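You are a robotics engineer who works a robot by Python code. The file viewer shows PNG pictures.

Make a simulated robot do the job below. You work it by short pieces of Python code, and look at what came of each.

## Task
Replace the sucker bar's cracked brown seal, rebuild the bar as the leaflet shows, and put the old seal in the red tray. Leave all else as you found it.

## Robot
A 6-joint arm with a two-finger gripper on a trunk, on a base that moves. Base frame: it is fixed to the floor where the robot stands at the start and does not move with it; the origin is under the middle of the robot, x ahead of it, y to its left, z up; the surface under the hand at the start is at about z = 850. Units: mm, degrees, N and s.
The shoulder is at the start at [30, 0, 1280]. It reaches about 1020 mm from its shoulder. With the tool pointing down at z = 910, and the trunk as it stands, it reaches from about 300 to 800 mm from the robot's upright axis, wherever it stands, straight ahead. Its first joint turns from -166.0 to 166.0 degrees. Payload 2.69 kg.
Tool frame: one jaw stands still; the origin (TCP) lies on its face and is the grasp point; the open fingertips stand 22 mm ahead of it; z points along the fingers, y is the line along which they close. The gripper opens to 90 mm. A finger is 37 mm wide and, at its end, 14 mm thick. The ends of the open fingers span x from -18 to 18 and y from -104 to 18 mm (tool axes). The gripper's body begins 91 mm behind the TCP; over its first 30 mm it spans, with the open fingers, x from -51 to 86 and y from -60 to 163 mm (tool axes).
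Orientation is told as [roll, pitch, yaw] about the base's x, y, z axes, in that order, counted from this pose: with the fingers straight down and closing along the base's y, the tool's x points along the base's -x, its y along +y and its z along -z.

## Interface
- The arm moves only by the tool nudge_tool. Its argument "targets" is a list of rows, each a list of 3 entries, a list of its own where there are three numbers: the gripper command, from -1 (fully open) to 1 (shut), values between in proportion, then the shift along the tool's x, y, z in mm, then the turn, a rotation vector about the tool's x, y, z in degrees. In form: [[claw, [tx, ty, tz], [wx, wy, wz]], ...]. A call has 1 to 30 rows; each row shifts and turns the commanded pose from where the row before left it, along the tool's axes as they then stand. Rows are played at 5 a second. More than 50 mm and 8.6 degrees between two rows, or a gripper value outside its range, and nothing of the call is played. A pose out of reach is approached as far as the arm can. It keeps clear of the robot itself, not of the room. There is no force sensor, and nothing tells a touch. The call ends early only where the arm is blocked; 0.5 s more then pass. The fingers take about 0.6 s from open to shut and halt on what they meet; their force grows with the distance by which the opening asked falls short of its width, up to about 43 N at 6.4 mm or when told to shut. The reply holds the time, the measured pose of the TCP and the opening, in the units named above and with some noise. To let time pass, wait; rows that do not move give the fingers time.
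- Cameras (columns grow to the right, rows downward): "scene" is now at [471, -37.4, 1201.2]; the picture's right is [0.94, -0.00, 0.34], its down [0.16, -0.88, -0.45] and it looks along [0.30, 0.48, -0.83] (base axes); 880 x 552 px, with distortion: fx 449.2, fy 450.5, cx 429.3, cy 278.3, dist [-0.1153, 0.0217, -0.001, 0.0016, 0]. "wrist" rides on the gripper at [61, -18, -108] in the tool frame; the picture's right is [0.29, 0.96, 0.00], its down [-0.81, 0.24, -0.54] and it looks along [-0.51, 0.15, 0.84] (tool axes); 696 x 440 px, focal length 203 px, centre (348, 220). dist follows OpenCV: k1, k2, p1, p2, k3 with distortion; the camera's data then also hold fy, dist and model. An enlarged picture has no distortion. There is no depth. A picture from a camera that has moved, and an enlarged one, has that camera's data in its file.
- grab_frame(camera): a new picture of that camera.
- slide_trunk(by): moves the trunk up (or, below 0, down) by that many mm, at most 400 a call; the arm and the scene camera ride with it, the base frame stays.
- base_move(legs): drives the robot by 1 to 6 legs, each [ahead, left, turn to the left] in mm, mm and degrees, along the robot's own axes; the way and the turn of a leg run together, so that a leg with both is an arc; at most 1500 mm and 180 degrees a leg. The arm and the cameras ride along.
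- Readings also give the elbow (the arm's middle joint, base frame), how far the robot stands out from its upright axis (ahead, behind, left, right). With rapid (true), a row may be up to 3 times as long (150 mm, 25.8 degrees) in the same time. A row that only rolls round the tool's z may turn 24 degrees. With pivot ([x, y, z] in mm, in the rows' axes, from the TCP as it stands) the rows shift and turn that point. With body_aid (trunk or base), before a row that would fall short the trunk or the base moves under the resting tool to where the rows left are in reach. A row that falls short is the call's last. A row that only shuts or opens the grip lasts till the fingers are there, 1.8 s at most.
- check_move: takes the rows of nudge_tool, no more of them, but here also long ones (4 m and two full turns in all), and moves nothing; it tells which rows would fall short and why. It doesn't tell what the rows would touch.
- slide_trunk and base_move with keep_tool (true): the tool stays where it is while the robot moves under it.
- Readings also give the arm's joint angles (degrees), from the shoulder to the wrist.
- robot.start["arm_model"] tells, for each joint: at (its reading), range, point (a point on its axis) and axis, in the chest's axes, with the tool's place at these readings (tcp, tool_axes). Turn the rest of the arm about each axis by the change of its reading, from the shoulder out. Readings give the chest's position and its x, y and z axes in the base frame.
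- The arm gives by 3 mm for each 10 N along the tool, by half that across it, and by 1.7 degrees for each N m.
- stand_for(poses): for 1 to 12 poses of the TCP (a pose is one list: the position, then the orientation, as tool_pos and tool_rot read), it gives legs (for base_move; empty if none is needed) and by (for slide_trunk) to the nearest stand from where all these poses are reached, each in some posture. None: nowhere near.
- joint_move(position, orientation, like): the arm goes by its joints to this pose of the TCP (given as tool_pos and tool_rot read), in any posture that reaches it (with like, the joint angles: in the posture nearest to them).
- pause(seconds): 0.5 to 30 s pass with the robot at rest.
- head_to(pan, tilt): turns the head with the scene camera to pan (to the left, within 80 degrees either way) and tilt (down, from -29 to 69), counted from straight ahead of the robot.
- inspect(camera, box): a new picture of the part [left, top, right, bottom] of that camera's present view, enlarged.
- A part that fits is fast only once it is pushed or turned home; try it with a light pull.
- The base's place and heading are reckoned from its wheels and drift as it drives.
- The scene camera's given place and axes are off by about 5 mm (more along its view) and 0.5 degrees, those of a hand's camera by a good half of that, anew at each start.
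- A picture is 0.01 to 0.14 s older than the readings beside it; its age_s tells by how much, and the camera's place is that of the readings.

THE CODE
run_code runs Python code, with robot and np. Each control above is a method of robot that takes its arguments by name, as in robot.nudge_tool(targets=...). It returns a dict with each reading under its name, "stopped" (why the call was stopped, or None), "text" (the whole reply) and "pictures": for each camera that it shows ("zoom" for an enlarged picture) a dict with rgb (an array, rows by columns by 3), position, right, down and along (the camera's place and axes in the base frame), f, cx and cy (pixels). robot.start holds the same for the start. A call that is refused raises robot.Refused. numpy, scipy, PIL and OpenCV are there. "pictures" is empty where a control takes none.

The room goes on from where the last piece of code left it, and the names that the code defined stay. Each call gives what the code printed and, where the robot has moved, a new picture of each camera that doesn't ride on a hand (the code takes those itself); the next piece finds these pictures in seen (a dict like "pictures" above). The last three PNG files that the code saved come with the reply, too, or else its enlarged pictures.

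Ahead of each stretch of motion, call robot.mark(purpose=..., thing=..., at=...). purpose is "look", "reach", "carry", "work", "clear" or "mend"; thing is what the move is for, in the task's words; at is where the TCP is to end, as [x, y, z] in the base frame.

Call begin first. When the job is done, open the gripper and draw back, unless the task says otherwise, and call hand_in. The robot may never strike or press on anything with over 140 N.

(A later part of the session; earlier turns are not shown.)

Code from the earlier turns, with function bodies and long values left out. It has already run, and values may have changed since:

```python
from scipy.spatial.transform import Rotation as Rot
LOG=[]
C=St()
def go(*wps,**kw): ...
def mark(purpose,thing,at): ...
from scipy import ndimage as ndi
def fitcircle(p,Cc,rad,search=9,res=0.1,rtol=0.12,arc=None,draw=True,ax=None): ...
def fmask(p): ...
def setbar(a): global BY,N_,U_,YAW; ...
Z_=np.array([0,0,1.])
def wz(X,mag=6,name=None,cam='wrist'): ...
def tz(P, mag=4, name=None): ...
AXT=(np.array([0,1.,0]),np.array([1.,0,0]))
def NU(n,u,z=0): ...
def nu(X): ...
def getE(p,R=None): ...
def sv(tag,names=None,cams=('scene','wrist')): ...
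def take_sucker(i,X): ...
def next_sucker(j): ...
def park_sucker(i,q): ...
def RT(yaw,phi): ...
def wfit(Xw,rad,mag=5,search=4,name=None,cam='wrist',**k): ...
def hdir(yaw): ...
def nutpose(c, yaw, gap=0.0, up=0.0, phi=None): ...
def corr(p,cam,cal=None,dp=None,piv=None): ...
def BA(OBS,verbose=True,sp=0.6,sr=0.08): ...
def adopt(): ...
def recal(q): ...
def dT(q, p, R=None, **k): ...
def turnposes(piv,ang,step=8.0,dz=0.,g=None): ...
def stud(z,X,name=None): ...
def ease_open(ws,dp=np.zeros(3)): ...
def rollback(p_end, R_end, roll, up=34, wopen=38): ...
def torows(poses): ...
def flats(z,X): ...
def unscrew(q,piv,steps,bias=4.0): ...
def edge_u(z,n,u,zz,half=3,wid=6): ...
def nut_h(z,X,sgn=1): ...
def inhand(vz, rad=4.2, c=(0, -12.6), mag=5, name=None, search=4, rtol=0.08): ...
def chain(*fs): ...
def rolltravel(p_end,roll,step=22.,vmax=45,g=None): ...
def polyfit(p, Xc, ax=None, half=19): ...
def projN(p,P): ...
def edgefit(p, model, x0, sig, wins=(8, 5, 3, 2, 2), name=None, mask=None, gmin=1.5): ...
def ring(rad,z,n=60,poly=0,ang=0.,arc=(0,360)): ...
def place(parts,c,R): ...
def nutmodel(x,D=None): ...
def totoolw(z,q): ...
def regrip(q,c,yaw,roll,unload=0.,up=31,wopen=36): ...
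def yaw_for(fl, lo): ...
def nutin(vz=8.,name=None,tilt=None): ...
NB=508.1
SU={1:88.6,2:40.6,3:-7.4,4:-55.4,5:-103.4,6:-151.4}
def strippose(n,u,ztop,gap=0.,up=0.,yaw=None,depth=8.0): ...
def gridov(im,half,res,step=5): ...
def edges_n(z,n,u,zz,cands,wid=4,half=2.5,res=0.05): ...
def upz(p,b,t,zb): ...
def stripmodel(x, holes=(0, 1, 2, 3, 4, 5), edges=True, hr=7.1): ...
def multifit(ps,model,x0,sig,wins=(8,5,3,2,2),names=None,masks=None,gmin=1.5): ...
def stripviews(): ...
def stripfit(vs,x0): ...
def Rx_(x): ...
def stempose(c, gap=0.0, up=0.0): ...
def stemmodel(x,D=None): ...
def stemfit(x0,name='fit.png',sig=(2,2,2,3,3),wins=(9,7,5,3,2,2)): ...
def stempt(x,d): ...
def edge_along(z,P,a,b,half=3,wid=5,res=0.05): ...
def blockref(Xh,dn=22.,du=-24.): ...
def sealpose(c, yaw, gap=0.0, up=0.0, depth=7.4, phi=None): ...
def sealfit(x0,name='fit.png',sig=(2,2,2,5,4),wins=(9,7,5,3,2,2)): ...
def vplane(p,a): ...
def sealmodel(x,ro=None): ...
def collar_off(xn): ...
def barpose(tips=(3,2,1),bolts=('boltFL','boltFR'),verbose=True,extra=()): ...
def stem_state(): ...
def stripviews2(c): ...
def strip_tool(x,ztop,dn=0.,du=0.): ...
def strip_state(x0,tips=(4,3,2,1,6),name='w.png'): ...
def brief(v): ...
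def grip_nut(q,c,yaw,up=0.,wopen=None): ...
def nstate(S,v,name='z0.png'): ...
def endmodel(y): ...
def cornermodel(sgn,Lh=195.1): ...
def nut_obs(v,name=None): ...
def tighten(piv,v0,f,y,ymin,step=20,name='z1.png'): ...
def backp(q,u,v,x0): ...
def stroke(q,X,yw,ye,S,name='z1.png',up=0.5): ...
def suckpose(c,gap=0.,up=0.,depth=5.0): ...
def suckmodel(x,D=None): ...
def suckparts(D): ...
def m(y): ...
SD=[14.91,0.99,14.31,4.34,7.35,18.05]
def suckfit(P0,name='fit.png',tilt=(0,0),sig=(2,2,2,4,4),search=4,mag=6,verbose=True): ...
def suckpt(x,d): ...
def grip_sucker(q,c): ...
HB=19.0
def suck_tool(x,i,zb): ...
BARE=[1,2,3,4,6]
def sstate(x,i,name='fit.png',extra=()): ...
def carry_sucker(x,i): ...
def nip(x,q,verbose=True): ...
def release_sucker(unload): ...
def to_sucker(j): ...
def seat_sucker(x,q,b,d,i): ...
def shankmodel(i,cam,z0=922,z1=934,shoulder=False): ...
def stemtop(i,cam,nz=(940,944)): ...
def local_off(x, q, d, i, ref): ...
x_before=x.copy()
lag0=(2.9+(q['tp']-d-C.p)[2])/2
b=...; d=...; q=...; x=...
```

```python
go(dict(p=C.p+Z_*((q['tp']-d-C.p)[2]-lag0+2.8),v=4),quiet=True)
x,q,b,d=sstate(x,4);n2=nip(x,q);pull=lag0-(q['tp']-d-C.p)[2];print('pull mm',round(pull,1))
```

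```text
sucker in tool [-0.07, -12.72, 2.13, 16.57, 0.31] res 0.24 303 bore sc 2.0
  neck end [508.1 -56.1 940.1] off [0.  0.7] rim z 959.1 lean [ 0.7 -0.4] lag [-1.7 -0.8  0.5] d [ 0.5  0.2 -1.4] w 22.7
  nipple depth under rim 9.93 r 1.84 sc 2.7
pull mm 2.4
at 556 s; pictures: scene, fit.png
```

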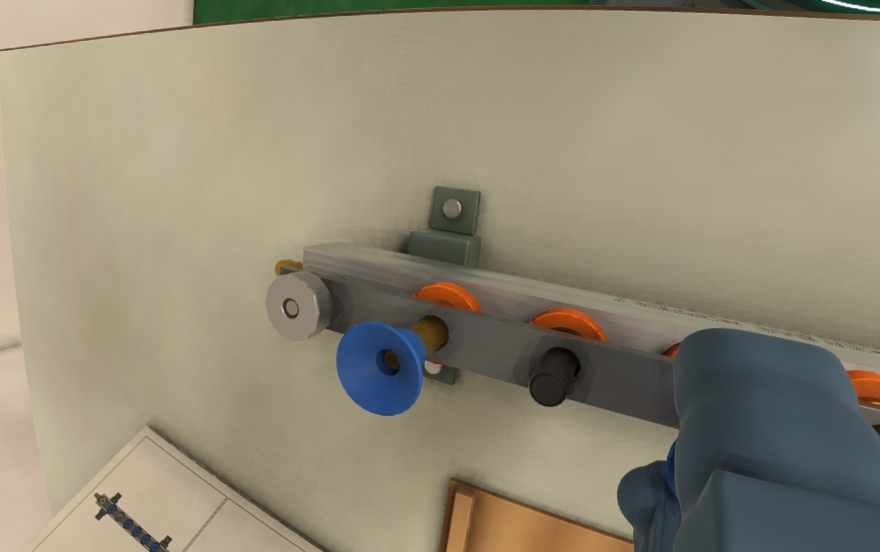

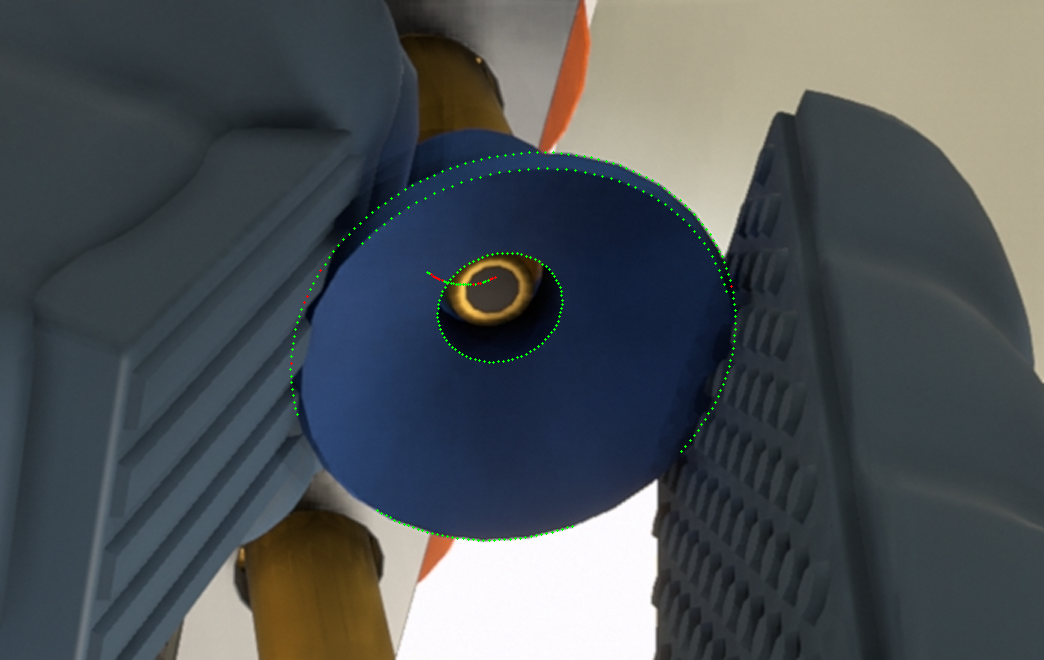

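```python
release_sucker(2.2);BARE.remove(4)
q,c=to_sucker(3)
x,q=grip_sucker(q,c)
```

```text
[[489.0, -55.0, 944.0], [489.0, -55.0, 963.0], [492.0, -52.0, 985.0], [517.0, -27.0, 983.0], [548.0, 5.0, 976.0], [580.0, 37.0, 970.0], [611.0, 69.0, 963.0], [643.0, 101.0, 957.0], [674.0, 133.0, 950.0], [700.0, 159.0, 939.0], [721.0, 182.0, 923.0], [739.0, 201.0, 907.0], [742.0, 205.0, 889.0], [742.0, 205.0, 875.0]]
t=561.8 pos=[613.8 462.3 896.9] rot=[0.2, 0.1, 111.8] w=42.6 dpos=[ 0.1 -2.1 -0.4] drot=[-0.19, 0.4, -0.22] j=[-38.9, 38.8, 0.0, 95.6, -0.1, 45.6, -72.6] stop=None
sucker in tool [-0.4, -19.18, 27.8, 0.01, -0.06] res 0.11 318 bore sc 2.4
parked sucker [761.7 204.7 870.5] by plane [761.7 205.  869.9] tool err [ 1.3 -0.1 -0.6]
sucker in tool [0.75, -15.86, 4.47, 0.16, -0.13] res 0.19 319 bore sc 2.4
t=564.0 pos=[619.4 466.1 874.5] rot=[-0.1, 0.2, 111.8] w=23.8 dpos=[ 0.6 -0.9  0.2] drot=[-0.28, 0.17, -0.1] j=[-38.9, 41.3, 0.0, 94.9, -0.5, 43.6, -72.3] stop=None
sucker in tool [0.71, -13.92, -1.46, 9.58, 0.81] res 0.44 280 bore sc 2.0
at 564 s; pictures: scene, h.png, fit.png
```

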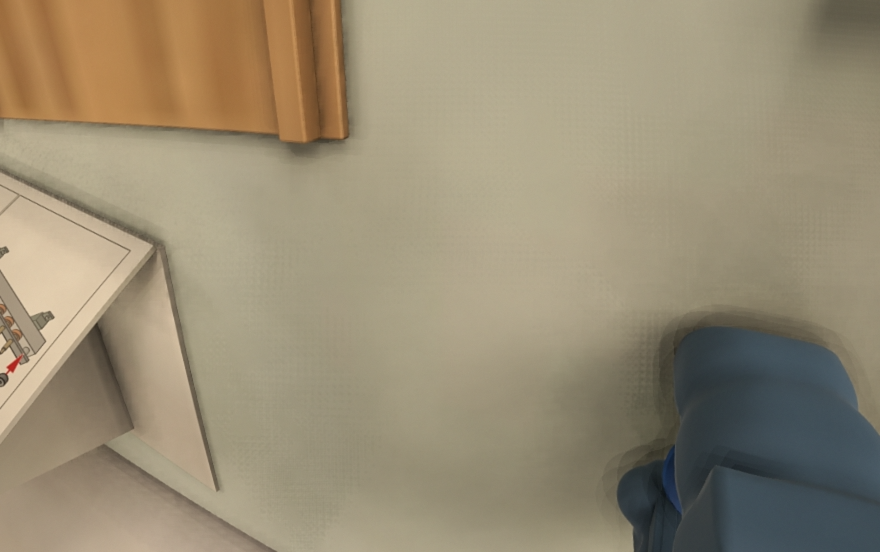

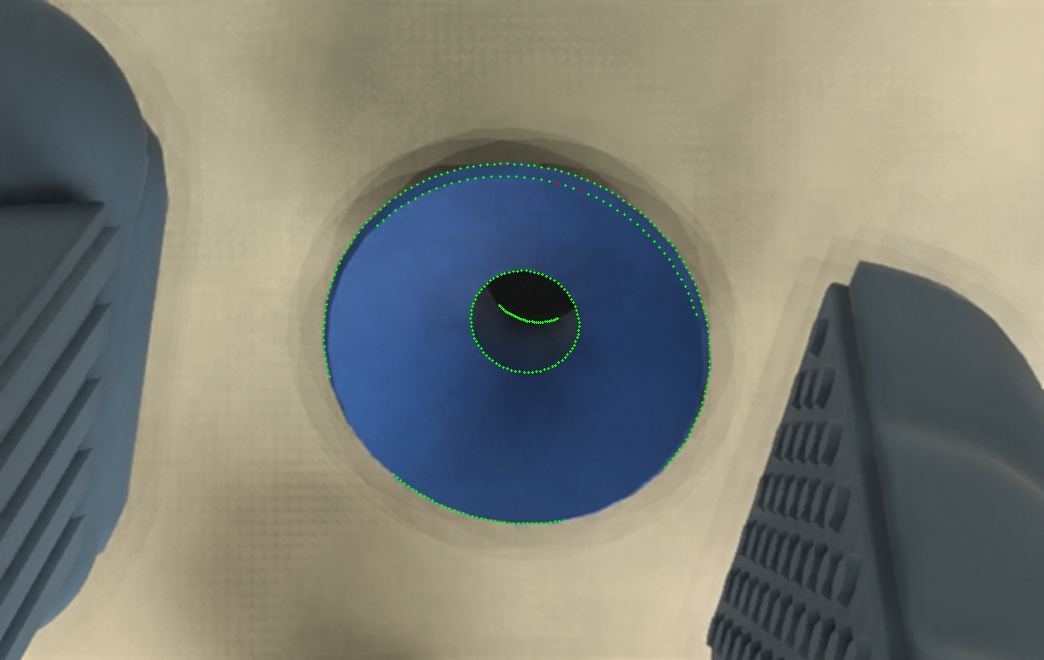

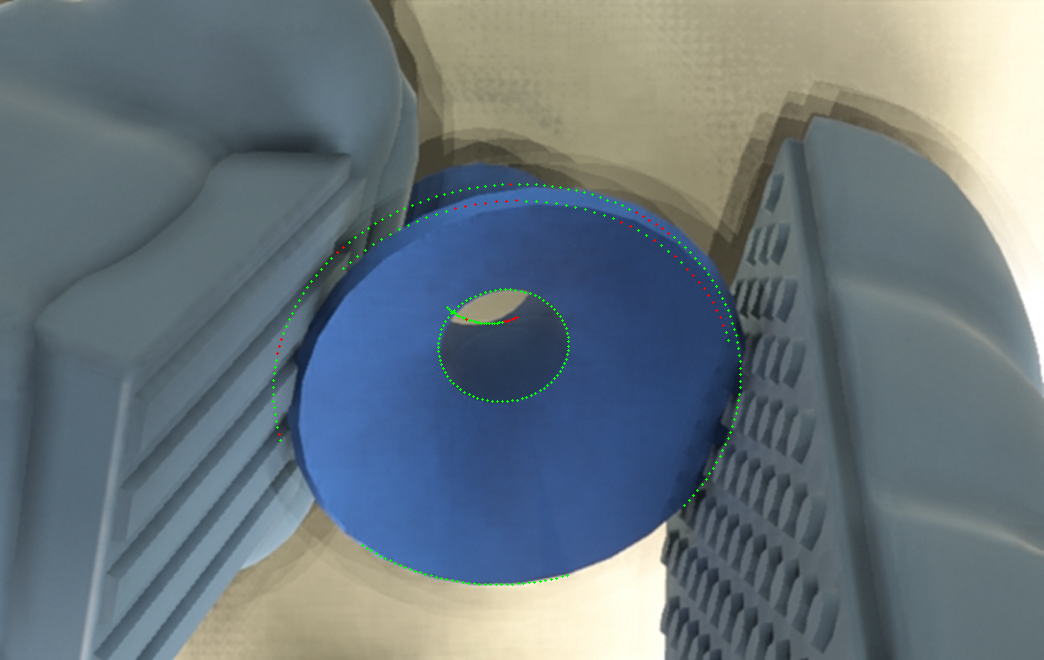

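```python
def suckfit_multi(P0,ts=(0,5,10,14,18),name='fit.png'):
    qq=tz(np.array(P0)+[0,0,5],6);res=[]
    for t in ts:
      for zz in(-1,2,5):
        Xb,rr,o,sc=fitcircle(qq,np.array([P0[0],-14.5,zz+7.]),SD[3],search=4,ax=AXT,rtol=.06)
        Rt=Rot.from_rotvec([t,0,0],degrees=True).as_matrix()
        xx,e,n=edgefit(qq,suckmodel,np.r_[Xb-Rt@[0,0,SD[4]],t,0],(2,2,3,6,6),wins=(8,6,4,3,2,1.5,1.5),gmin=0.8);res.append((e/n*300,xx,n))
    res.sort(key=lambda a:a[0])
    for r in res[:4]: print('   ',round(r[0],2),np.round(r[1],1),r[2])
    x,e,n=edgefit(qq,suckmodel,res[0][1],(2,2,3,6,6),wins=(2,1.5),gmin=0.8,name=name);return x,qq
x,q=suckfit_multi([0.5,-13,2])
```

```text
0.23 [  0.5 -13.   -0.8  16.   -0.1] 316
    0.23 [  0.5 -13.   -0.8  16.   -0.1] 316
    0.23 [  0.5 -13.   -0.8  16.   -0.1] 316
    0.23 [  0.5 -13.   -0.8  16.   -0.2] 316
at 564 s; pictures: fit.png
```

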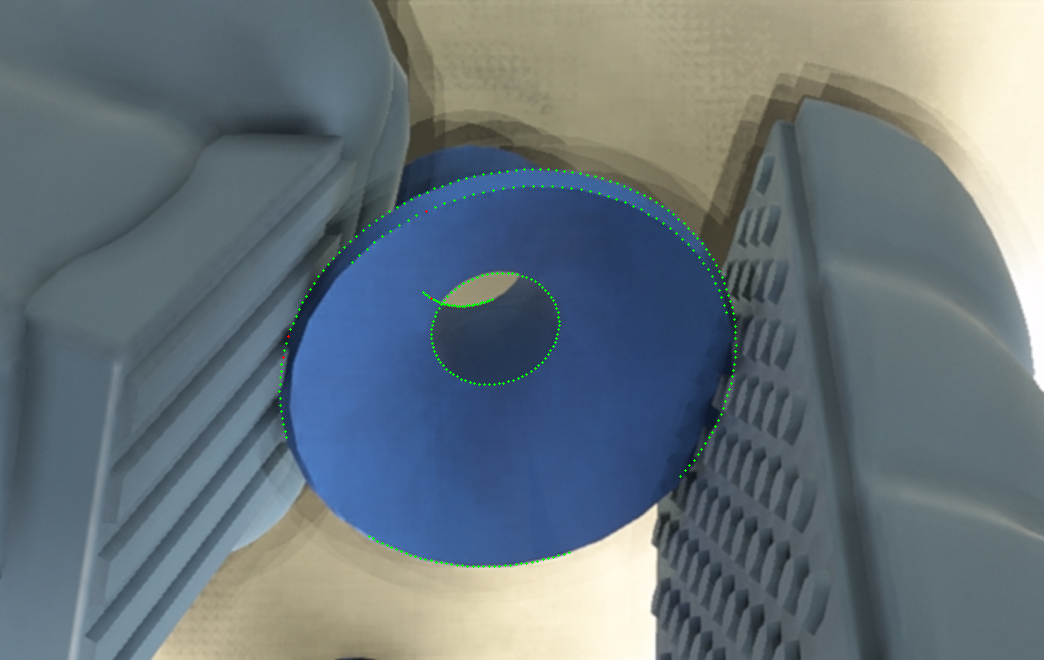

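```python
x,q,b,d=carry_sucker(x,3)
o=local_off(x,q,d,3,2)
z=wz(NU(NB,SU[3],938),6);mk=ndi.binary_dilation(fmask(z),iterations=3)
y,e,n=edgefit(z,stemtop(3,z['position'],(939.5,942.5)),d[:2],[1,1],wins=(7,5,3,2,2),name='f2.png',mask=mk);print('stem',nu(np.r_[y,0]-d)[:2],e,n)
```

```text
[[766.0, 205.0, 870.0], [765.0, 205.0, 890.0], [757.0, 197.0, 909.0], [732.0, 177.0, 920.0], [702.0, 152.0, 931.0], [672.0, 128.0, 942.0], [642.0, 103.0, 954.0], [612.0, 78.0, 965.0], [582.0, 54.0, 973.0], [556.0, 31.0, 977.0], [531.0, 10.0, 976.0], [515.0, -4.0, 975.0], [510.0, -8.0, 968.0], [510.0, -8.0, 959.0], [510.0, -8.0, 952.0]]
t=567.5 pos=[462.7 175.4 977.5] rot=[16.0, 0.1, 111.7] w=23.8 dpos=[-2.2 -1.3  4. ] drot=[-0.13, 0.04, -0.06] j=[-15.8, 9.8, 0.0, 131.0, -1.9, 54.9, -94.1] stop=None
sucker in tool [0.47, -13.01, -0.7, 15.82, -0.15] res 0.24 313 bore sc 1.8
  neck end [507.8  -8.  955.3] off [0.3 0.6] rim z 974.3 lean [-0.2  0.1] lag [-2.2 -0.1  3.7] d [-0.2  1.3  1. ] w 23.8
  off by tip 2 [0.5 0.6] 2.8
stem [ 0.9 -0.5] 1.1650248872066276 57
at 567 s; pictures: scene, fit.png, f2.png
```

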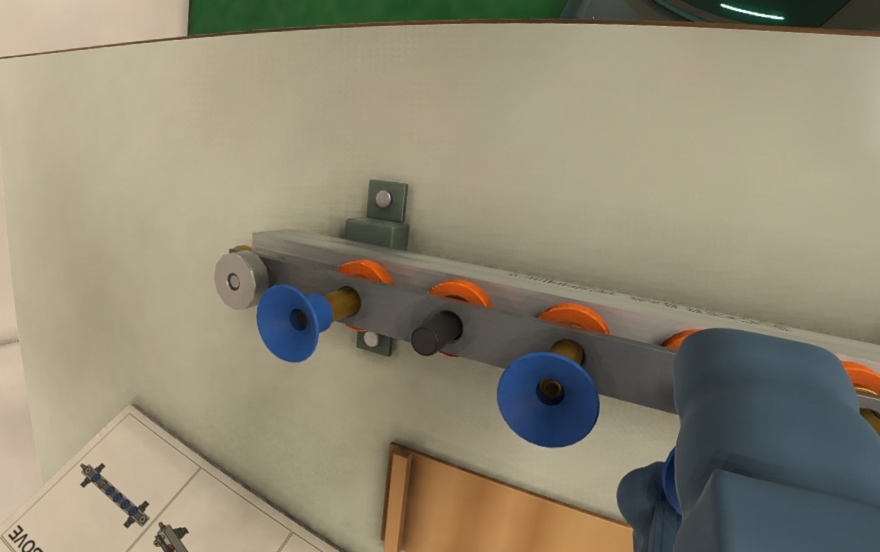

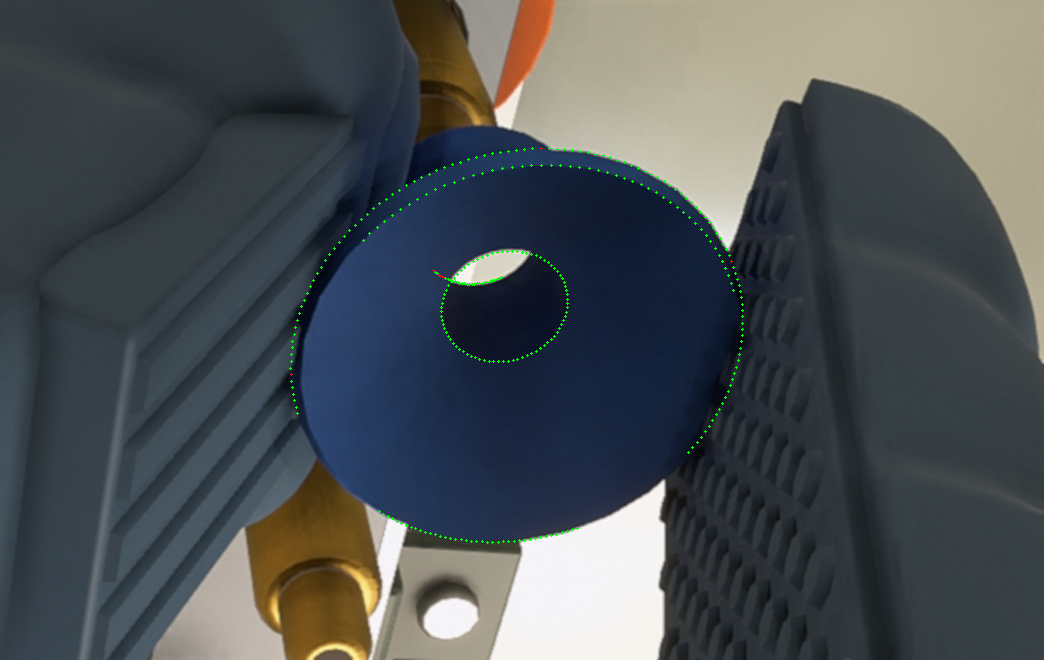

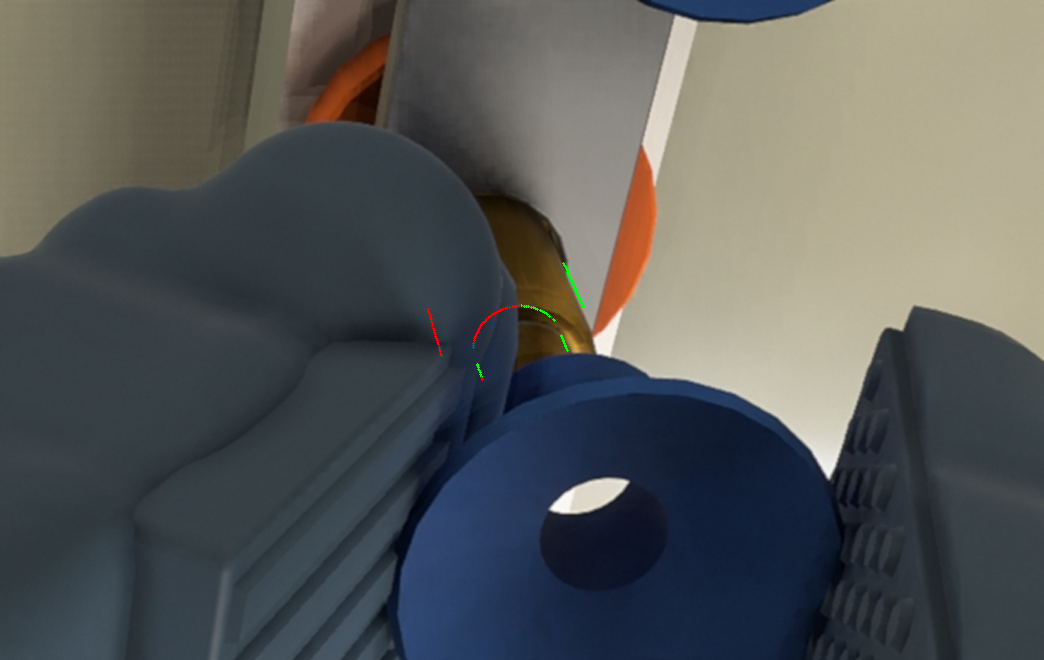

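```python
def seat_sucker(x,q,b,d,i,ref):
    def off_(): 
        o1=(NU(NB,SU[i],0)-b)*[1,1,0]
        return (o1+local_off(x,q,d,i,ref))/2 if ref else o1+N_*0.15
    lags=[(q['tp']-d-C.p)[2]];o=off_()
    go(dict(p=C.p+o*0.9+Z_*(950.3-b[2]),v=3),quiet=True)
    x,q,b,d=sstate(x,i,name=None);lags.append((q['tp']-d-C.p)[2]);o=off_()
    if np.linalg.norm(o)>1.1:
        go(dict(p=C.p+o*0.8+Z_*min(0,949.6-b[2]),v=2),quiet=True)
        x,q,b,d=sstate(x,i,name=None);lags.append((q['tp']-d-C.p)[2]);o=off_()
    x0=x.copy()
    go(dict(p=C.p+o*0.8-Z_*0.6,v=2,b=0.3),dict(p=C.p+o*0.8+Z_*(945.8-b[2]),v=2),quiet=True)
    x,q,b,d=sstate(x,i,name='z0.png');l2=(q['tp']-d-C.p)[2]
    if b[2]>947.0 or abs(x[3]-x0[3])>2 or abs(x[4]-x0[4])>2: print('NOT ENTERED');return x,q,b,d,False
    lag0=np.mean(lags+[l2]);o=off_()
    mark('work','sucker',q['tp']-Z_*(b[2]-938.9))
    go(dict(p=C.p+o*0.6-Z_*2,v=3,b=1),dict(p=C.p+o*0.6+Z_*(938.9-b[2]-7.0),v=3.5),quiet=True)
    x,q,b,d=sstate(x,i,name='z1.png');n1=nip(x,q)
    if n1>10.9 or b[2]>940.8: print('NOT HOME');return x,q,b,d,False
    go(dict(p=C.p+Z_*((q['tp']-d-C.p)[2]-lag0+2.8),v=4),quiet=True)
    x,q,b,d=sstate(x,i);n2=nip(x,q);pull=lag0-(q['tp']-d-C.p)[2];print('pull mm',round(pull,1))
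    return x,q,b,d,(n2<10.7 and pull>1.3)
x,q,b,d,ok=seat_sucker(x,q,b,d,3,2);print(ok)
```

```text
off by tip 2 [0.5 0.6] 2.8
sucker in tool [0.4, -13.0, -0.56, 15.73, -0.19] res 0.24 313 bore sc 1.6
  neck end [508.9  -8.4 949.7] off [-0.8  1. ] rim z 968.7 lean [-0.3  0.1] lag [-1.3 -1.1  3.2] d [ 0.2  0.  -0.2] w 23.8
  off by tip 2 [-0.6  0.9] 2.7
sucker in tool [0.41, -13.01, -0.57, 15.73, -0.17] res 0.24 315 bore sc 1.8
  neck end [507.6  -6.8 947.9] off [ 0.5 -0.6] rim z 966.9 lean [-0.1  0.1] lag [-2.1 -0.2  1.5] d [ 0.8  0.3 -0.6] w 23.8
  off by tip 2 [ 0.5 -0.6] 2.8
sucker in tool [0.4, -13.0, -0.56, 15.71, -0.21] res 0.24 313 bore sc 1.6
  neck end [508.9  -7.1 947. ] off [-0.8 -0.3] rim z 966.0 lean [-0.2  0.2] lag [-1.1 -0.   2.7] d [ 0.9  0.2 -0.5] w 23.8
  off by tip 2 [-0.7 -0.4] 2.7
sucker in tool [0.61, -12.8, -1.01, 15.76, 0.33] res 0.24 305 bore sc 2.3
  neck end [508.4  -7.9 939.4] off [-0.3  0.5] rim z 958.4 lean [ 0.2 -0.3] lag [-1.3 -0.2  9.7] d [1.3 0.6 0.1] w 23.1
  nipple depth under rim 9.88 r 1.85 sc 2.7
sucker in tool [0.46, -12.88, -0.67, 15.68, -0.14] res 0.23 306 bore sc 1.8
  neck end [507.8  -7.9 942.5] off [0.3 0.5] rim z 961.5 lean [-0.3  0.1] lag [-1.7 -0.6  3.5] d [1.8 0.7 0.4] w 23.1
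  nipple depth under rim 10.03 r 2.02 sc 1.0
pull mm -0.7
False
at 572 s; pictures: scene, z0.png, z1.png, fit.png
```

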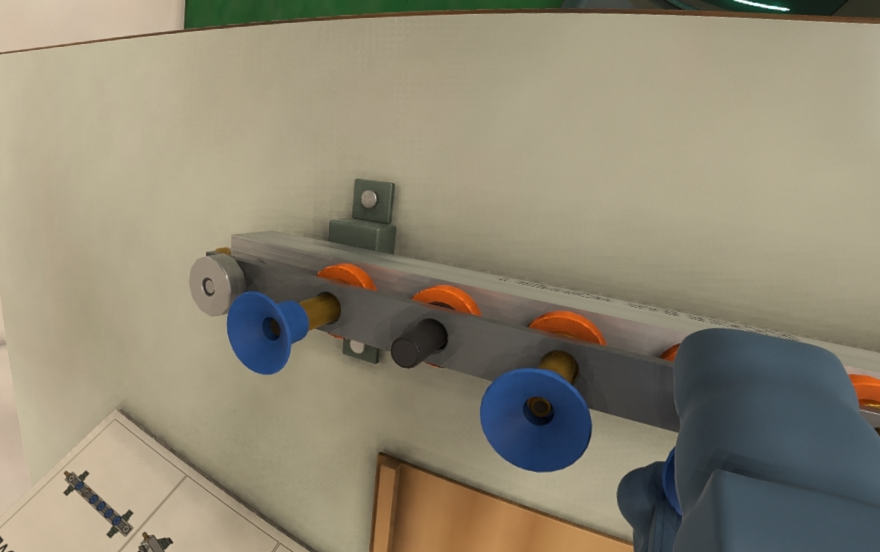

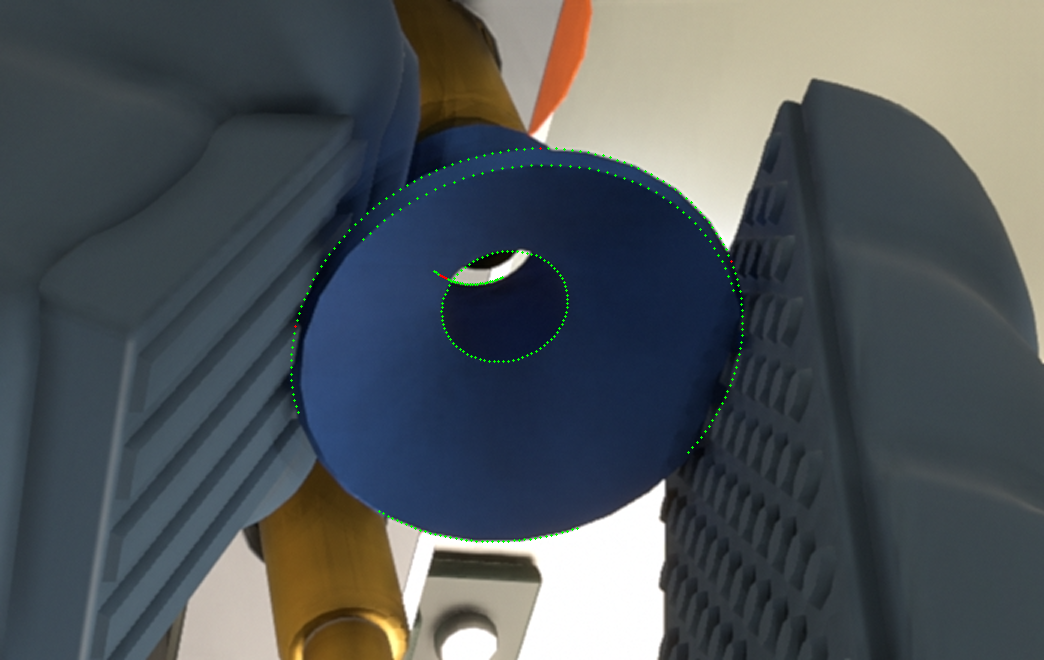

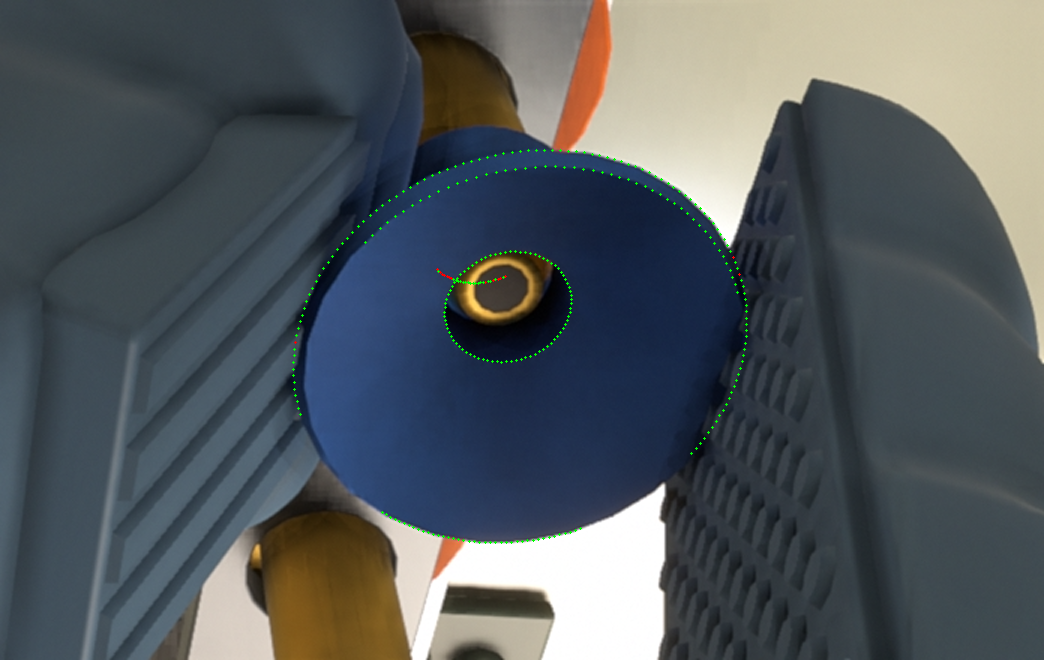

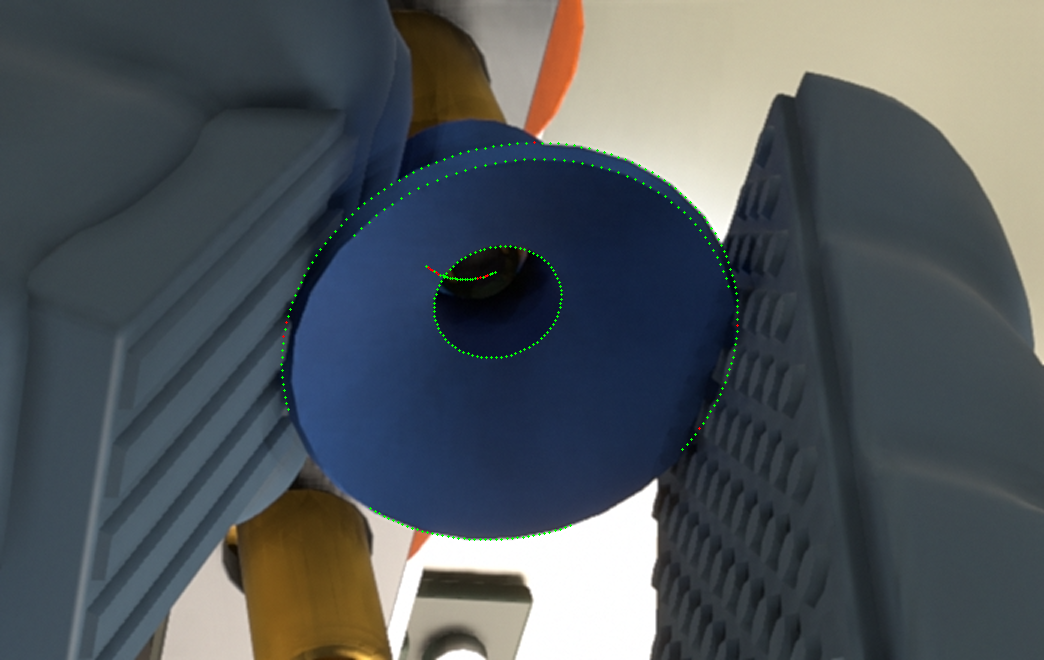

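```python
mark('work','sucker',q['tp']+Z_*9)
go(dict(p=C.p+N_*0.25+U_*0.4+Z_*(951.3-b[2]),v=4),quiet=True)
x,q,b,d=sstate(x,3);o=local_off(x,q,d,3,2)
```

```text
sucker in tool [0.46, -12.89, -0.66, 15.67, -0.16] res 0.24 316 bore sc 1.8
  neck end [506.8  -7.2 948.7] off [ 1.3 -0.2] rim z 967.7 lean [-0.3  0.1] lag [-3.  -0.2  0.9] d [ 0.3 -0.  -0.8] w 23.1
  off by tip 2 [ 1.4 -0.4] 2.7
at 573 s; pictures: scene, fit.png
```

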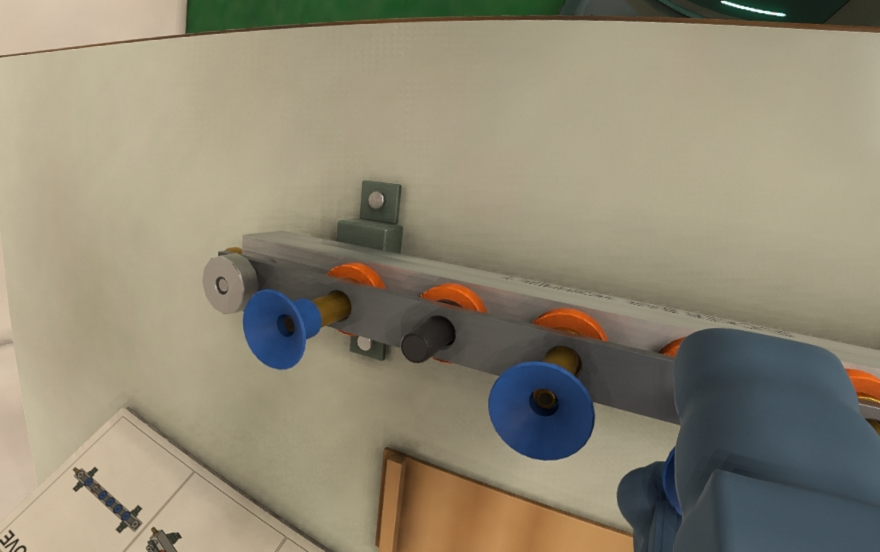

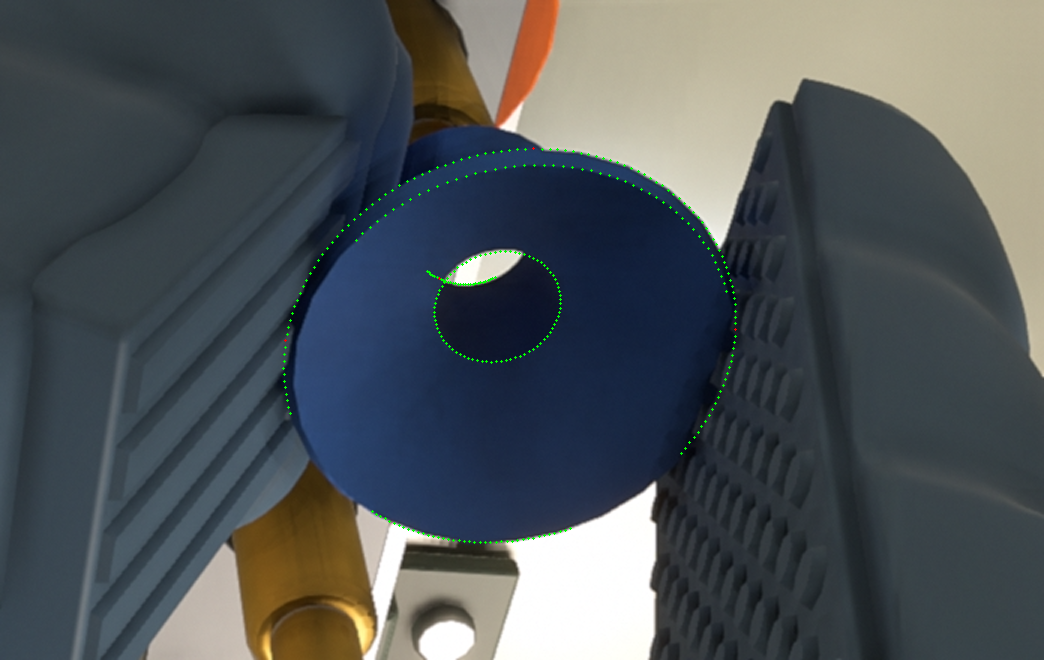

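```python
prev=None
for k,(p,R,g,r) in enumerate(LOG):
    if prev is not None:
        dp=p-prev;e=np.array(r['tool_pos'])-p
        if r['time_s']<135 or r['time_s']>528 or 225<r['time_s']<335:
            if np.linalg.norm(dp)>0.5: print(r['time_s'],'move',nu(dp),'err',nu(e),'w',r['gripper_width'],'z',round(p[2]))
    prev=p
```

```text
w 35.3 z 963
32.5 move [ 0.  0. 28.] err [-0.2  0.9  0.6] w 25.7 z 991
35.2 move [ 250.2  204.4 -118.9] err [-0.2  2.6  2.6] w 25.7 z 872
39.0 move [-255.1 -157.3  113. ] err [-2.  -0.7  0.3] w 43.2 z 985
40.3 move [  5.6   0.3 -24. ] err [-1.2  1.1 -0.8] w 35.3 z 961
42.5 move [ 0.  0. 28.] err [-2.4  2.5  0. ] w 24.7 z 989
45.1 move [ 250.4  210.1 -116.8] err [-0.2  3.5 -0.4] w 24.7 z 872
49.7 move [-254.6 -163.8  111.8] err [0.8 2.7 1.3] w 43.4 z 984
51.0 move [  3.1  -0.7 -21.5] err [-0.2  1.2  0.3] w 34.2 z 962
53.2 move [ 0.  0. 28.] err [0.2 1.2 1. ] w 25.7 z 990
56.0 move [ 252.2  213.8 -118.3] err [-1.9  1.9  2. ] w 25.7 z 872
61.2 move [-255.3 -165.7  111.7] err [-1.4  1.7  0.9] w 43.6 z 984
62.5 move [  4.5   2.8 -24.1] err [-1.1  2.  -0. ] w 34.9 z 960
64.9 move [ 0.  0. 28.] err [-1.   0.2 -1.2] w 24.4 z 988
68.1 move [251.5 213.3   6.6] err [-4.   3.4 -0.8] w 24.4 z 994
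70.9 move [   0.     0.  -119.1] err [-2.8  3.4 -3.5] w 24.4 z 875
78.3 move [-220.5 -164.6   85. ] err [-2.3  2.9 -0. ] w 39.4 z 960
79.5 move [ -3.9   1.7 -16.9] err [-2.4  1.7 -1.5] w 32.7 z 943
80.4 move [-1.   0.3  0. ] err [-3.3  2.4 -0.6] w 25.7 z 943
83.8 move [-12.9  13.7   0.5] err [-2.6  3.5 -0.7] w 24.6 z 944
89.0 move [  6.  -20.9   1. ] err [-3.1  3.1 -0.6] w 24.6 z 945
89.5 move [0. 0. 4.] err [-3.2  3.  -4.6] w 24.6 z 949
91.0 move [ 0.   0.  -3.5] err [-1.7  2.9  2. ] w 32.9 z 945
95.7 move [12.   6.7 18.4] err [-1.3  1.6  1.1] w 37.7 z 964
97.0 move [ -4.3   3.6 -21.5] err [-2.9  1.5 -0.2] w 32.0 z 942
97.9 move [-1.5  0.1  0. ] err [-1.5  1.6 -0.1] w 26.7 z 942
99.9 move [-6.  11.3  3.5] err [-1.9  1.6 -3.4] w 26.7 z 946
101.3 move [-8.1  1.5  0.3] err [-0.8 -0.4 -3.4] w 26.7 z 946
102.6 move [-7.1 -4.1  0.3] err [-0.9 -1.  -3. ] w 26.7 z 946
104.0 move [-2.8 -7.5  0.3] err [ 0.3  0.5 -3.4] w 26.7 z 946
105.9 move [  6.5 -11.    0.3] err [-0.7  1.7 -2.9] w 26.7 z 947
107.5 move [ 9.8 -0.5  0.3] err [-0.3  2.8 -2.8] w 26.7 z 947
108.6 move [ 0.  0. -3.] err [-0.7  0.3  0.4] w 32.9 z 944
112.9 move [13.7  8.9 18. ] err [-3.3  3.5 -0.1] w 38.1 z 962
113.9 move [ -5.1  -1.7 -18.4] err [-1.5  2.4  0.4] w 32.0 z 944
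114.8 move [-1.4  0.2  0. ] err [-2.7  2.4  1.1] w 25.6 z 944
116.8 move [-3.8 11.2  3.5] err [-1.9  2.3 -2.3] w 24.8 z 947
118.8 move [-11.7   1.5   0.3] err [-1.   2.2 -3.2] w 24.8 z 947
120.8 move [-6.4 -9.1  0.3] err [-0.1  2.8 -2.7] w 24.8 z 948
122.5 move [ 4.1 -9.6  0.3] err [-0.8  3.7 -2.5] w 24.8 z 948
124.2 move [10.3 -2.   0.3] err [-2.1  2.9 -1.7] w 24.8 z 948
124.8 move [0. 0. 3.] err [-2.1  2.9 -4.6] w 24.8 z 951
126.6 move [ 0.  0. -5.] err [-1.8  2.3 -0.5] w 32.6 z 946
130.6 move [13.4  8.4 16.6] err [-1.7  0.4 -0.3] w 38.0 z 963
131.6 move [ -5.3   1.9 -16.7] err [-1.4  0.6 -0.1] w 32.0 z 946
132.8 move [-0.9  0.3  0. ] err [-0.8  3.2 -0.8] w 25.2 z 946
134.8 move [-4.6 10.8  4.3] err [-2.1  1.  -3.2] w 24.8 z 951
231.4 move [-15.9  10.9   1. ] err [ 0.2 -0.4  0. ] w 25.0 z 947
233.3 move [  4.8 -10.4   0.3] err [ 0.3  1.9 -0.8] w 25.0 z 947
238.3 move [15.  -3.9 18.4] err [ 1.6  0.9 -0.4] w 36.2 z 965
239.4 move [ -3.5   4.2 -17.8] err [1.3 0.5 1. ] w 32.1 z 948
240.3 move [-0.7  0.9  0. ] err [1.  0.4 0.8] w 26.3 z 948
246.8 move [-18.    8.2   2. ] err [ 1.1  0.1 -2. ] w 26.3 z 950
248.5 move [ 5.5 -9.   2.5] err [0.1 0.1 0.8] w 26.3 z 952
249.3 move [ 0.  0. 15.] err [ 1.3 -0.2 -0.7] w 26.3 z 967
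251.1 move [ 60.2 -92.8 -88.6] err [ 1.7  0.4 -0.8] w 26.3 z 879
251.5 move [ 0.   0.  -2.4] err [-0.3  0.9 -0.2] w 26.3 z 876
255.9 move [-64.3 275.9  75. ] err [ 1.5  1.5 -0.4] w 35.1 z 951
257.5 move [  2.9   0.3 -20.5] err [0.4 1.1 0.1] w 27.7 z 931
259.2 move [ 2.8  0.4 -0.9] err [-0.2  1.3  0.5] w 20.7 z 930
260.2 move [ 0.  0. 12.] err [-0.1  0.   0.2] w 20.7 z 942
262.1 move [ 0.  0. 31.] err [ 2.1  1.3 -0.6] w 20.7 z 973
264.8 move [167.9  -1.4 -90. ] err [0.9 1.1 0.3] w 20.7 z 883
265.8 move [ 0.   0.  -4.5] err [2.  1.6 2.5] w 20.7 z 878
269.6 move [-174.6   24.5   79.6] err [ 0.2  1.  -0.4] w 25.9 z 958
271.3 move [  6.    0.4 -20.6] err [-0.4  2.3 -0.7] w 16.8 z 937
272.9 move [ 1. -0.  0.] err [-1.   0.6  0.2] w 10.2 z 937
274.5 move [ 0.  0. 32.] err [0.7 0.5 0.1] w 10.2 z 969
277.2 move [130.5 245.2 -35.8] err [ 0.2  3.3 -1.1] w 10.2 z 933
278.3 move [ -0.5  -1.7 -16.6] err [ 0.6  2.4 -1.1] w 10.2 z 917
279.6 move [ 0.2  1.  -9. ] err [-0.1  1.6 -0.7] w 10.2 z 908
280.4 move [ 0.   0.  -8.5] err [ 1.2  1.1 -0.4] w 10.2 z 899
285.3 move [-142.8 -244.6   42.1] err [ 1.   3.5 -0.7] w 41.7 z 941
286.5 move [  4.   -1.1 -18.1] err [-0.4  1.8 -0.3] w 37.6 z 923
287.8 move [ 1.2 -0.  -0.3] err [1.3 1.7 0.9] w 31.2 z 922
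289.3 move [ 0.  0. 26.] err [ 1.   0.6 -0.1] w 31.2 z 948
293.4 move [-27.1 356.5 -47.8] err [-0.1  1.7  3.3] w 31.2 z 901
294.7 move [  0.   0. -27.] err [0.1 3.3 3.5] w 31.2 z 874
299.3 move [ 331.2 -189.2   90.6] err [ 1.9  1.1 -1.4] w 42.3 z 964
302.9 move [135.1 -60.6 -69.5] err [ 1.6  2.  -1.2] w 42.3 z 895
304.0 move [  3.5  -4.5 -21.4] err [-0.7  2.5  3. ] w 33.7 z 873
306.9 move [ 0.  0. 18.] err [ 2.1  1.9 -1. ] w 30.9 z 891
310.8 move [-443.6 -100.7   88.7] err [ 0.1  1.  -0.1] w 30.9 z 980
312.8 move [  0.6   0.1 -46.7] err [-1.   1.6 -0.2] w 30.9 z 933
313.6 move [ 0.9 -1.  -7. ] err [0.2 1.7 2.2] w 30.9 z 926
314.8 move [-1.6  1.7  1. ] err [2.3 0.3 0.8] w 30.9 z 927
315.5 move [-1.5  0.1 -0.4] err [2.4 2.2 1.6] w 30.9 z 927
316.3 move [ 0.1 -1.  -0.6] err [-0.7  3.4  1.2] w 30.9 z 926
316.9 move [ 0.   0.  -4.5] err [1.2 2.2 2.6] w 30.9 z 922
318.2 move [0.  0.  1.2] err [-0.4  2.   0.6] w 39.1 z 923
321.1 move [132.8 243.5  -2.4] err [-0.5  1.9 -2.3] w 26.0 z 920
322.2 move [  8.4   1.  -19.8] err [-1.4  2.5 -0.7] w 17.3 z 901
323.5 move [ 0.8 -0.   0. ] err [-1.5  2.8 -1. ] w 9.9 z 901
325.5 move [ 0.  0. 26.] err [-0.9  2.2 -2.1] w 9.9 z 927
328.7 move [-132.9 -244.2   46.7] err [ 0.9  0.5 -0.1] w 9.9 z 973
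329.7 move [ -1.1   0.9 -22.2] err [0.6 3.  0.9] w 9.9 z 951
330.4 move [ 1.7 -0.1 -1.8] err [0.2 1.6 2.1] w 9.9 z 949
331.3 move [-0.  -0.3 -6.5] err [1.  1.4 1.1] w 9.9 z 943
332.1 move [-0.2 -0.  -6.6] err [-0.1  2.   2.7] w 9.9 z 936
528.2 move [221.3 -33.9 -39.5] err [-1.1  0.3  1.4] w 44.1 z 900
529.3 move [  6.4   1.7 -27.1] err [ 0.8 -0.4  1.3] w 35.9 z 873
530.6 move [2.6 0.  0. ] err [-0.5 -0.   1.4] w 25.8 z 873
534.9 move [-254.1 -260.1  102.7] err [-1.9  0.3  3.3] w 25.8 z 975
536.1 move [  0.5  -0.  -10.8] err [-2.4  0.2  3.1] w 25.8 z 965
537.2 move [  0.9  -0.4 -13.1] err [-2.5  0.7 10.2] w 25.1 z 952
538.0 move [ 0.   0.  10.1] err [-2.1  0.7  0.6] w 25.4 z 962
539.3 move [ 0.  0. -2.] err [-2.2  0.8  2.6] w 32.4 z 960
543.5 move [249.9 303.3 -63. ] err [-0.  -1.5  1.6] w 43.3 z 897
544.5 move [  3.6   0.2 -22.9] err [-0.8 -0.8  1.3] w 35.5 z 874
545.7 move [2.7 0.  0. ] err [-1.9 -0.3  2.8] w 27.0 z 874
549.8 move [-256.8 -207.2  101.8] err [-2.9 -0.5  2. ] w 27.0 z 975
551.0 move [ 1.  0. -8.] err [-1.9 -1.5  3.6] w 22.7 z 968
552.3 move [1.2 0.7 7.4] err [-1.8  1.   2.4] w 22.7 z 975
553.0 move [ 0.2 -1.3 -2.8] err [-0.9  0.5  1.7] w 22.7 z 972
553.9 move [-0.5  0.2 -3.6] err [-0.6 -0.7  2.1] w 22.7 z 969
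554.6 move [ 0.2  0.4 -3.3] err [ 0.1 -0.8  1.9] w 22.7 z 965
555.6 move [ -0.3   0.3 -11.4] err [-1.9 -0.3 10.2] w 22.7 z 954
556.4 move [ 0.   0.  10.3] err [-1.8 -0.6  0.2] w 22.7 z 964
557.7 move [ 0.   0.  -2.2] err [-0.3 -0.5  2. ] w 31.8 z 962
561.8 move [243.9 260.  -64.7] err [-0.7 -2.  -0.4] w 42.6 z 897
562.6 move [  3.5   0.5 -22.9] err [-0.4  0.4 -0.5] w 36.0 z 874
564.0 move [2.2 0.  0. ] err [ 0.2 -1.1  0.2] w 23.8 z 874
567.5 move [-250.3 -212.9   99.2] err [-2.5 -0.4  4. ] w 23.8 z 974
568.1 move [ 0.4  0.6 -5. ] err [-1.1 -2.4  2.6] w 23.8 z 968
568.7 move [-0.6  0.8 -0.1] err [-2.  -2.   1.2] w 23.8 z 968
569.3 move [ 0.4 -0.5 -2.1] err [-1.   0.   3.3] w 23.8 z 966
570.6 move [ -0.4  -0.2 -15.1] err [-1.3 -0.4  8.9] w 23.1 z 951
571.7 move [0.  0.  9.7] err [-1.2  0.2  2.4] w 23.1 z 961
572.5 move [0.3 0.4 8.8] err [-3.  -0.8  0.4] w 23.1 z 970
at 573 s; pictures: none, as the robot has not moved
```

```python
def seat_sucker(x,q,b,d,i,ref,press=10.,pullmm=2.2,lag_prior=2.5):
    def off_(): 
        o1=(NU(NB,SU[i],0)-b)*[1,1,0]
        return (o1+local_off(x,q,d,i,ref))/2 if ref else o1+N_*0.15
    lags=[lag_prior,(q['tp']-d-C.p)[2]];o=off_()
    go(dict(p=C.p+o*0.7+Z_*(950.3-b[2]+(lags[1]-lag_prior)*0.7),v=3),quiet=True)
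    x,q,b,d=sstate(x,i,name=None);lags.append((q['tp']-d-C.p)[2]);o=off_()
    if np.linalg.norm(o)>1.4:
        go(dict(p=C.p+o*0.6+Z_*min(0,949.6-b[2]),v=2),quiet=True)
        x,q,b,d=sstate(x,i,name=None);lags.append((q['tp']-d-C.p)[2]);o=off_()
    x0=x.copy()
    go(dict(p=C.p+o*0.6-Z_*0.6,v=2,b=0.3),dict(p=C.p+o*0.6+Z_*(945.3-b[2]),v=2),quiet=True)
    x,q,b,d=sstate(x,i,name='z0.png');l2=(q['tp']-d-C.p)[2]
    if b[2]>947.0 or abs(x[3]-x0[3])>2 or abs(x[4]-x0[4])>2: print('NOT ENTERED');return x,q,b,d,False
    lag0=np.mean(lags+[l2]);o=off_();print('lag0',round(lag0,1))
    mark('work','sucker',q['tp']-Z_*(b[2]-938.9))
    go(dict(p=C.p+o*0.6-Z_*2,v=3,b=1),dict(p=C.p+o*0.6+Z_*(939.2-b[2]-press+l2-lag0),v=3.5),quiet=True)
    x,q,b,d=sstate(x,i,name='z1.png');n1=nip(x,q);b1=b[2]
    if n1>10.9 or b[2]>940.8: print('NOT HOME');return x,q,b,d,False
    go(dict(p=C.p+Z_*((q['tp']-d-C.p)[2]-lag0+pullmm),v=4),quiet=True)
    x,q,b,d=sstate(x,i);n2=nip(x,q);pull=lag0-(q['tp']-d-C.p)[2];print('pull mm',round(pull,1),'rose',round(b[2]-b1,1))
    return x,q,b,d,(abs(n2-n1)<0.3 and pull>1.1)
x,q,b,d,ok=seat_sucker(x,q,b,d,3,2);print(ok)
```

```text
off by tip 2 [ 1.4 -0.4] 2.7
sucker in tool [0.49, -12.9, -0.73, 15.66, -0.15] res 0.24 313 bore sc 1.9
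  neck end [508.   -7.6 950.7] off [0.1 0.2] rim z 969.7 lean [-0.3  0. ] lag [-2.7 -0.4  2.4] d [ 1.3  0.2 -0.6] w 23.1
  off by tip 2 [0.1 0.2] 2.8
sucker in tool [0.37, -12.86, -0.49, 15.58, -0.29] res 0.24 314 bore sc 1.6
  neck end [508.5  -7.8 945.8] off [-0.4  0.4] rim z 964.8 lean [-0.4  0.3] lag [-2.1 -0.9  3.1] d [ 0.9  0.1 -0.4] w 23.1
  off by tip 2 [-0.3  0.2] 2.7
lag0 2.2
sucker in tool [0.6, -12.76, -0.98, 15.67, 0.3] res 0.24 311 bore sc 2.2
  neck end [508.7  -7.3 939. ] off [-0.6 -0.1] rim z 958.0 lean [-0.1 -0.3] lag [-2.  -0.1 11.5] d [ 0.5  0.4 -0.1] w 23.1
  nipple depth under rim 9.92 r 1.84 sc 2.8
sucker in tool [0.61, -12.92, -0.94, 15.4, 0.38] res 0.24 301 bore sc 2.1
  neck end [508.8  -7.6 939.6] off [-0.7  0.2] rim z 958.6 lean [-0.7 -0.4] lag [-1.8 -0.4  0.8] d [2.  1.  0.3] w 23.1
  nipple depth under rim 9.85 r 1.85 sc 2.7
pull mm 1.4 rose 0.6
True
at 576 s; pictures: scene, z0.png, z1.png, fit.png
```

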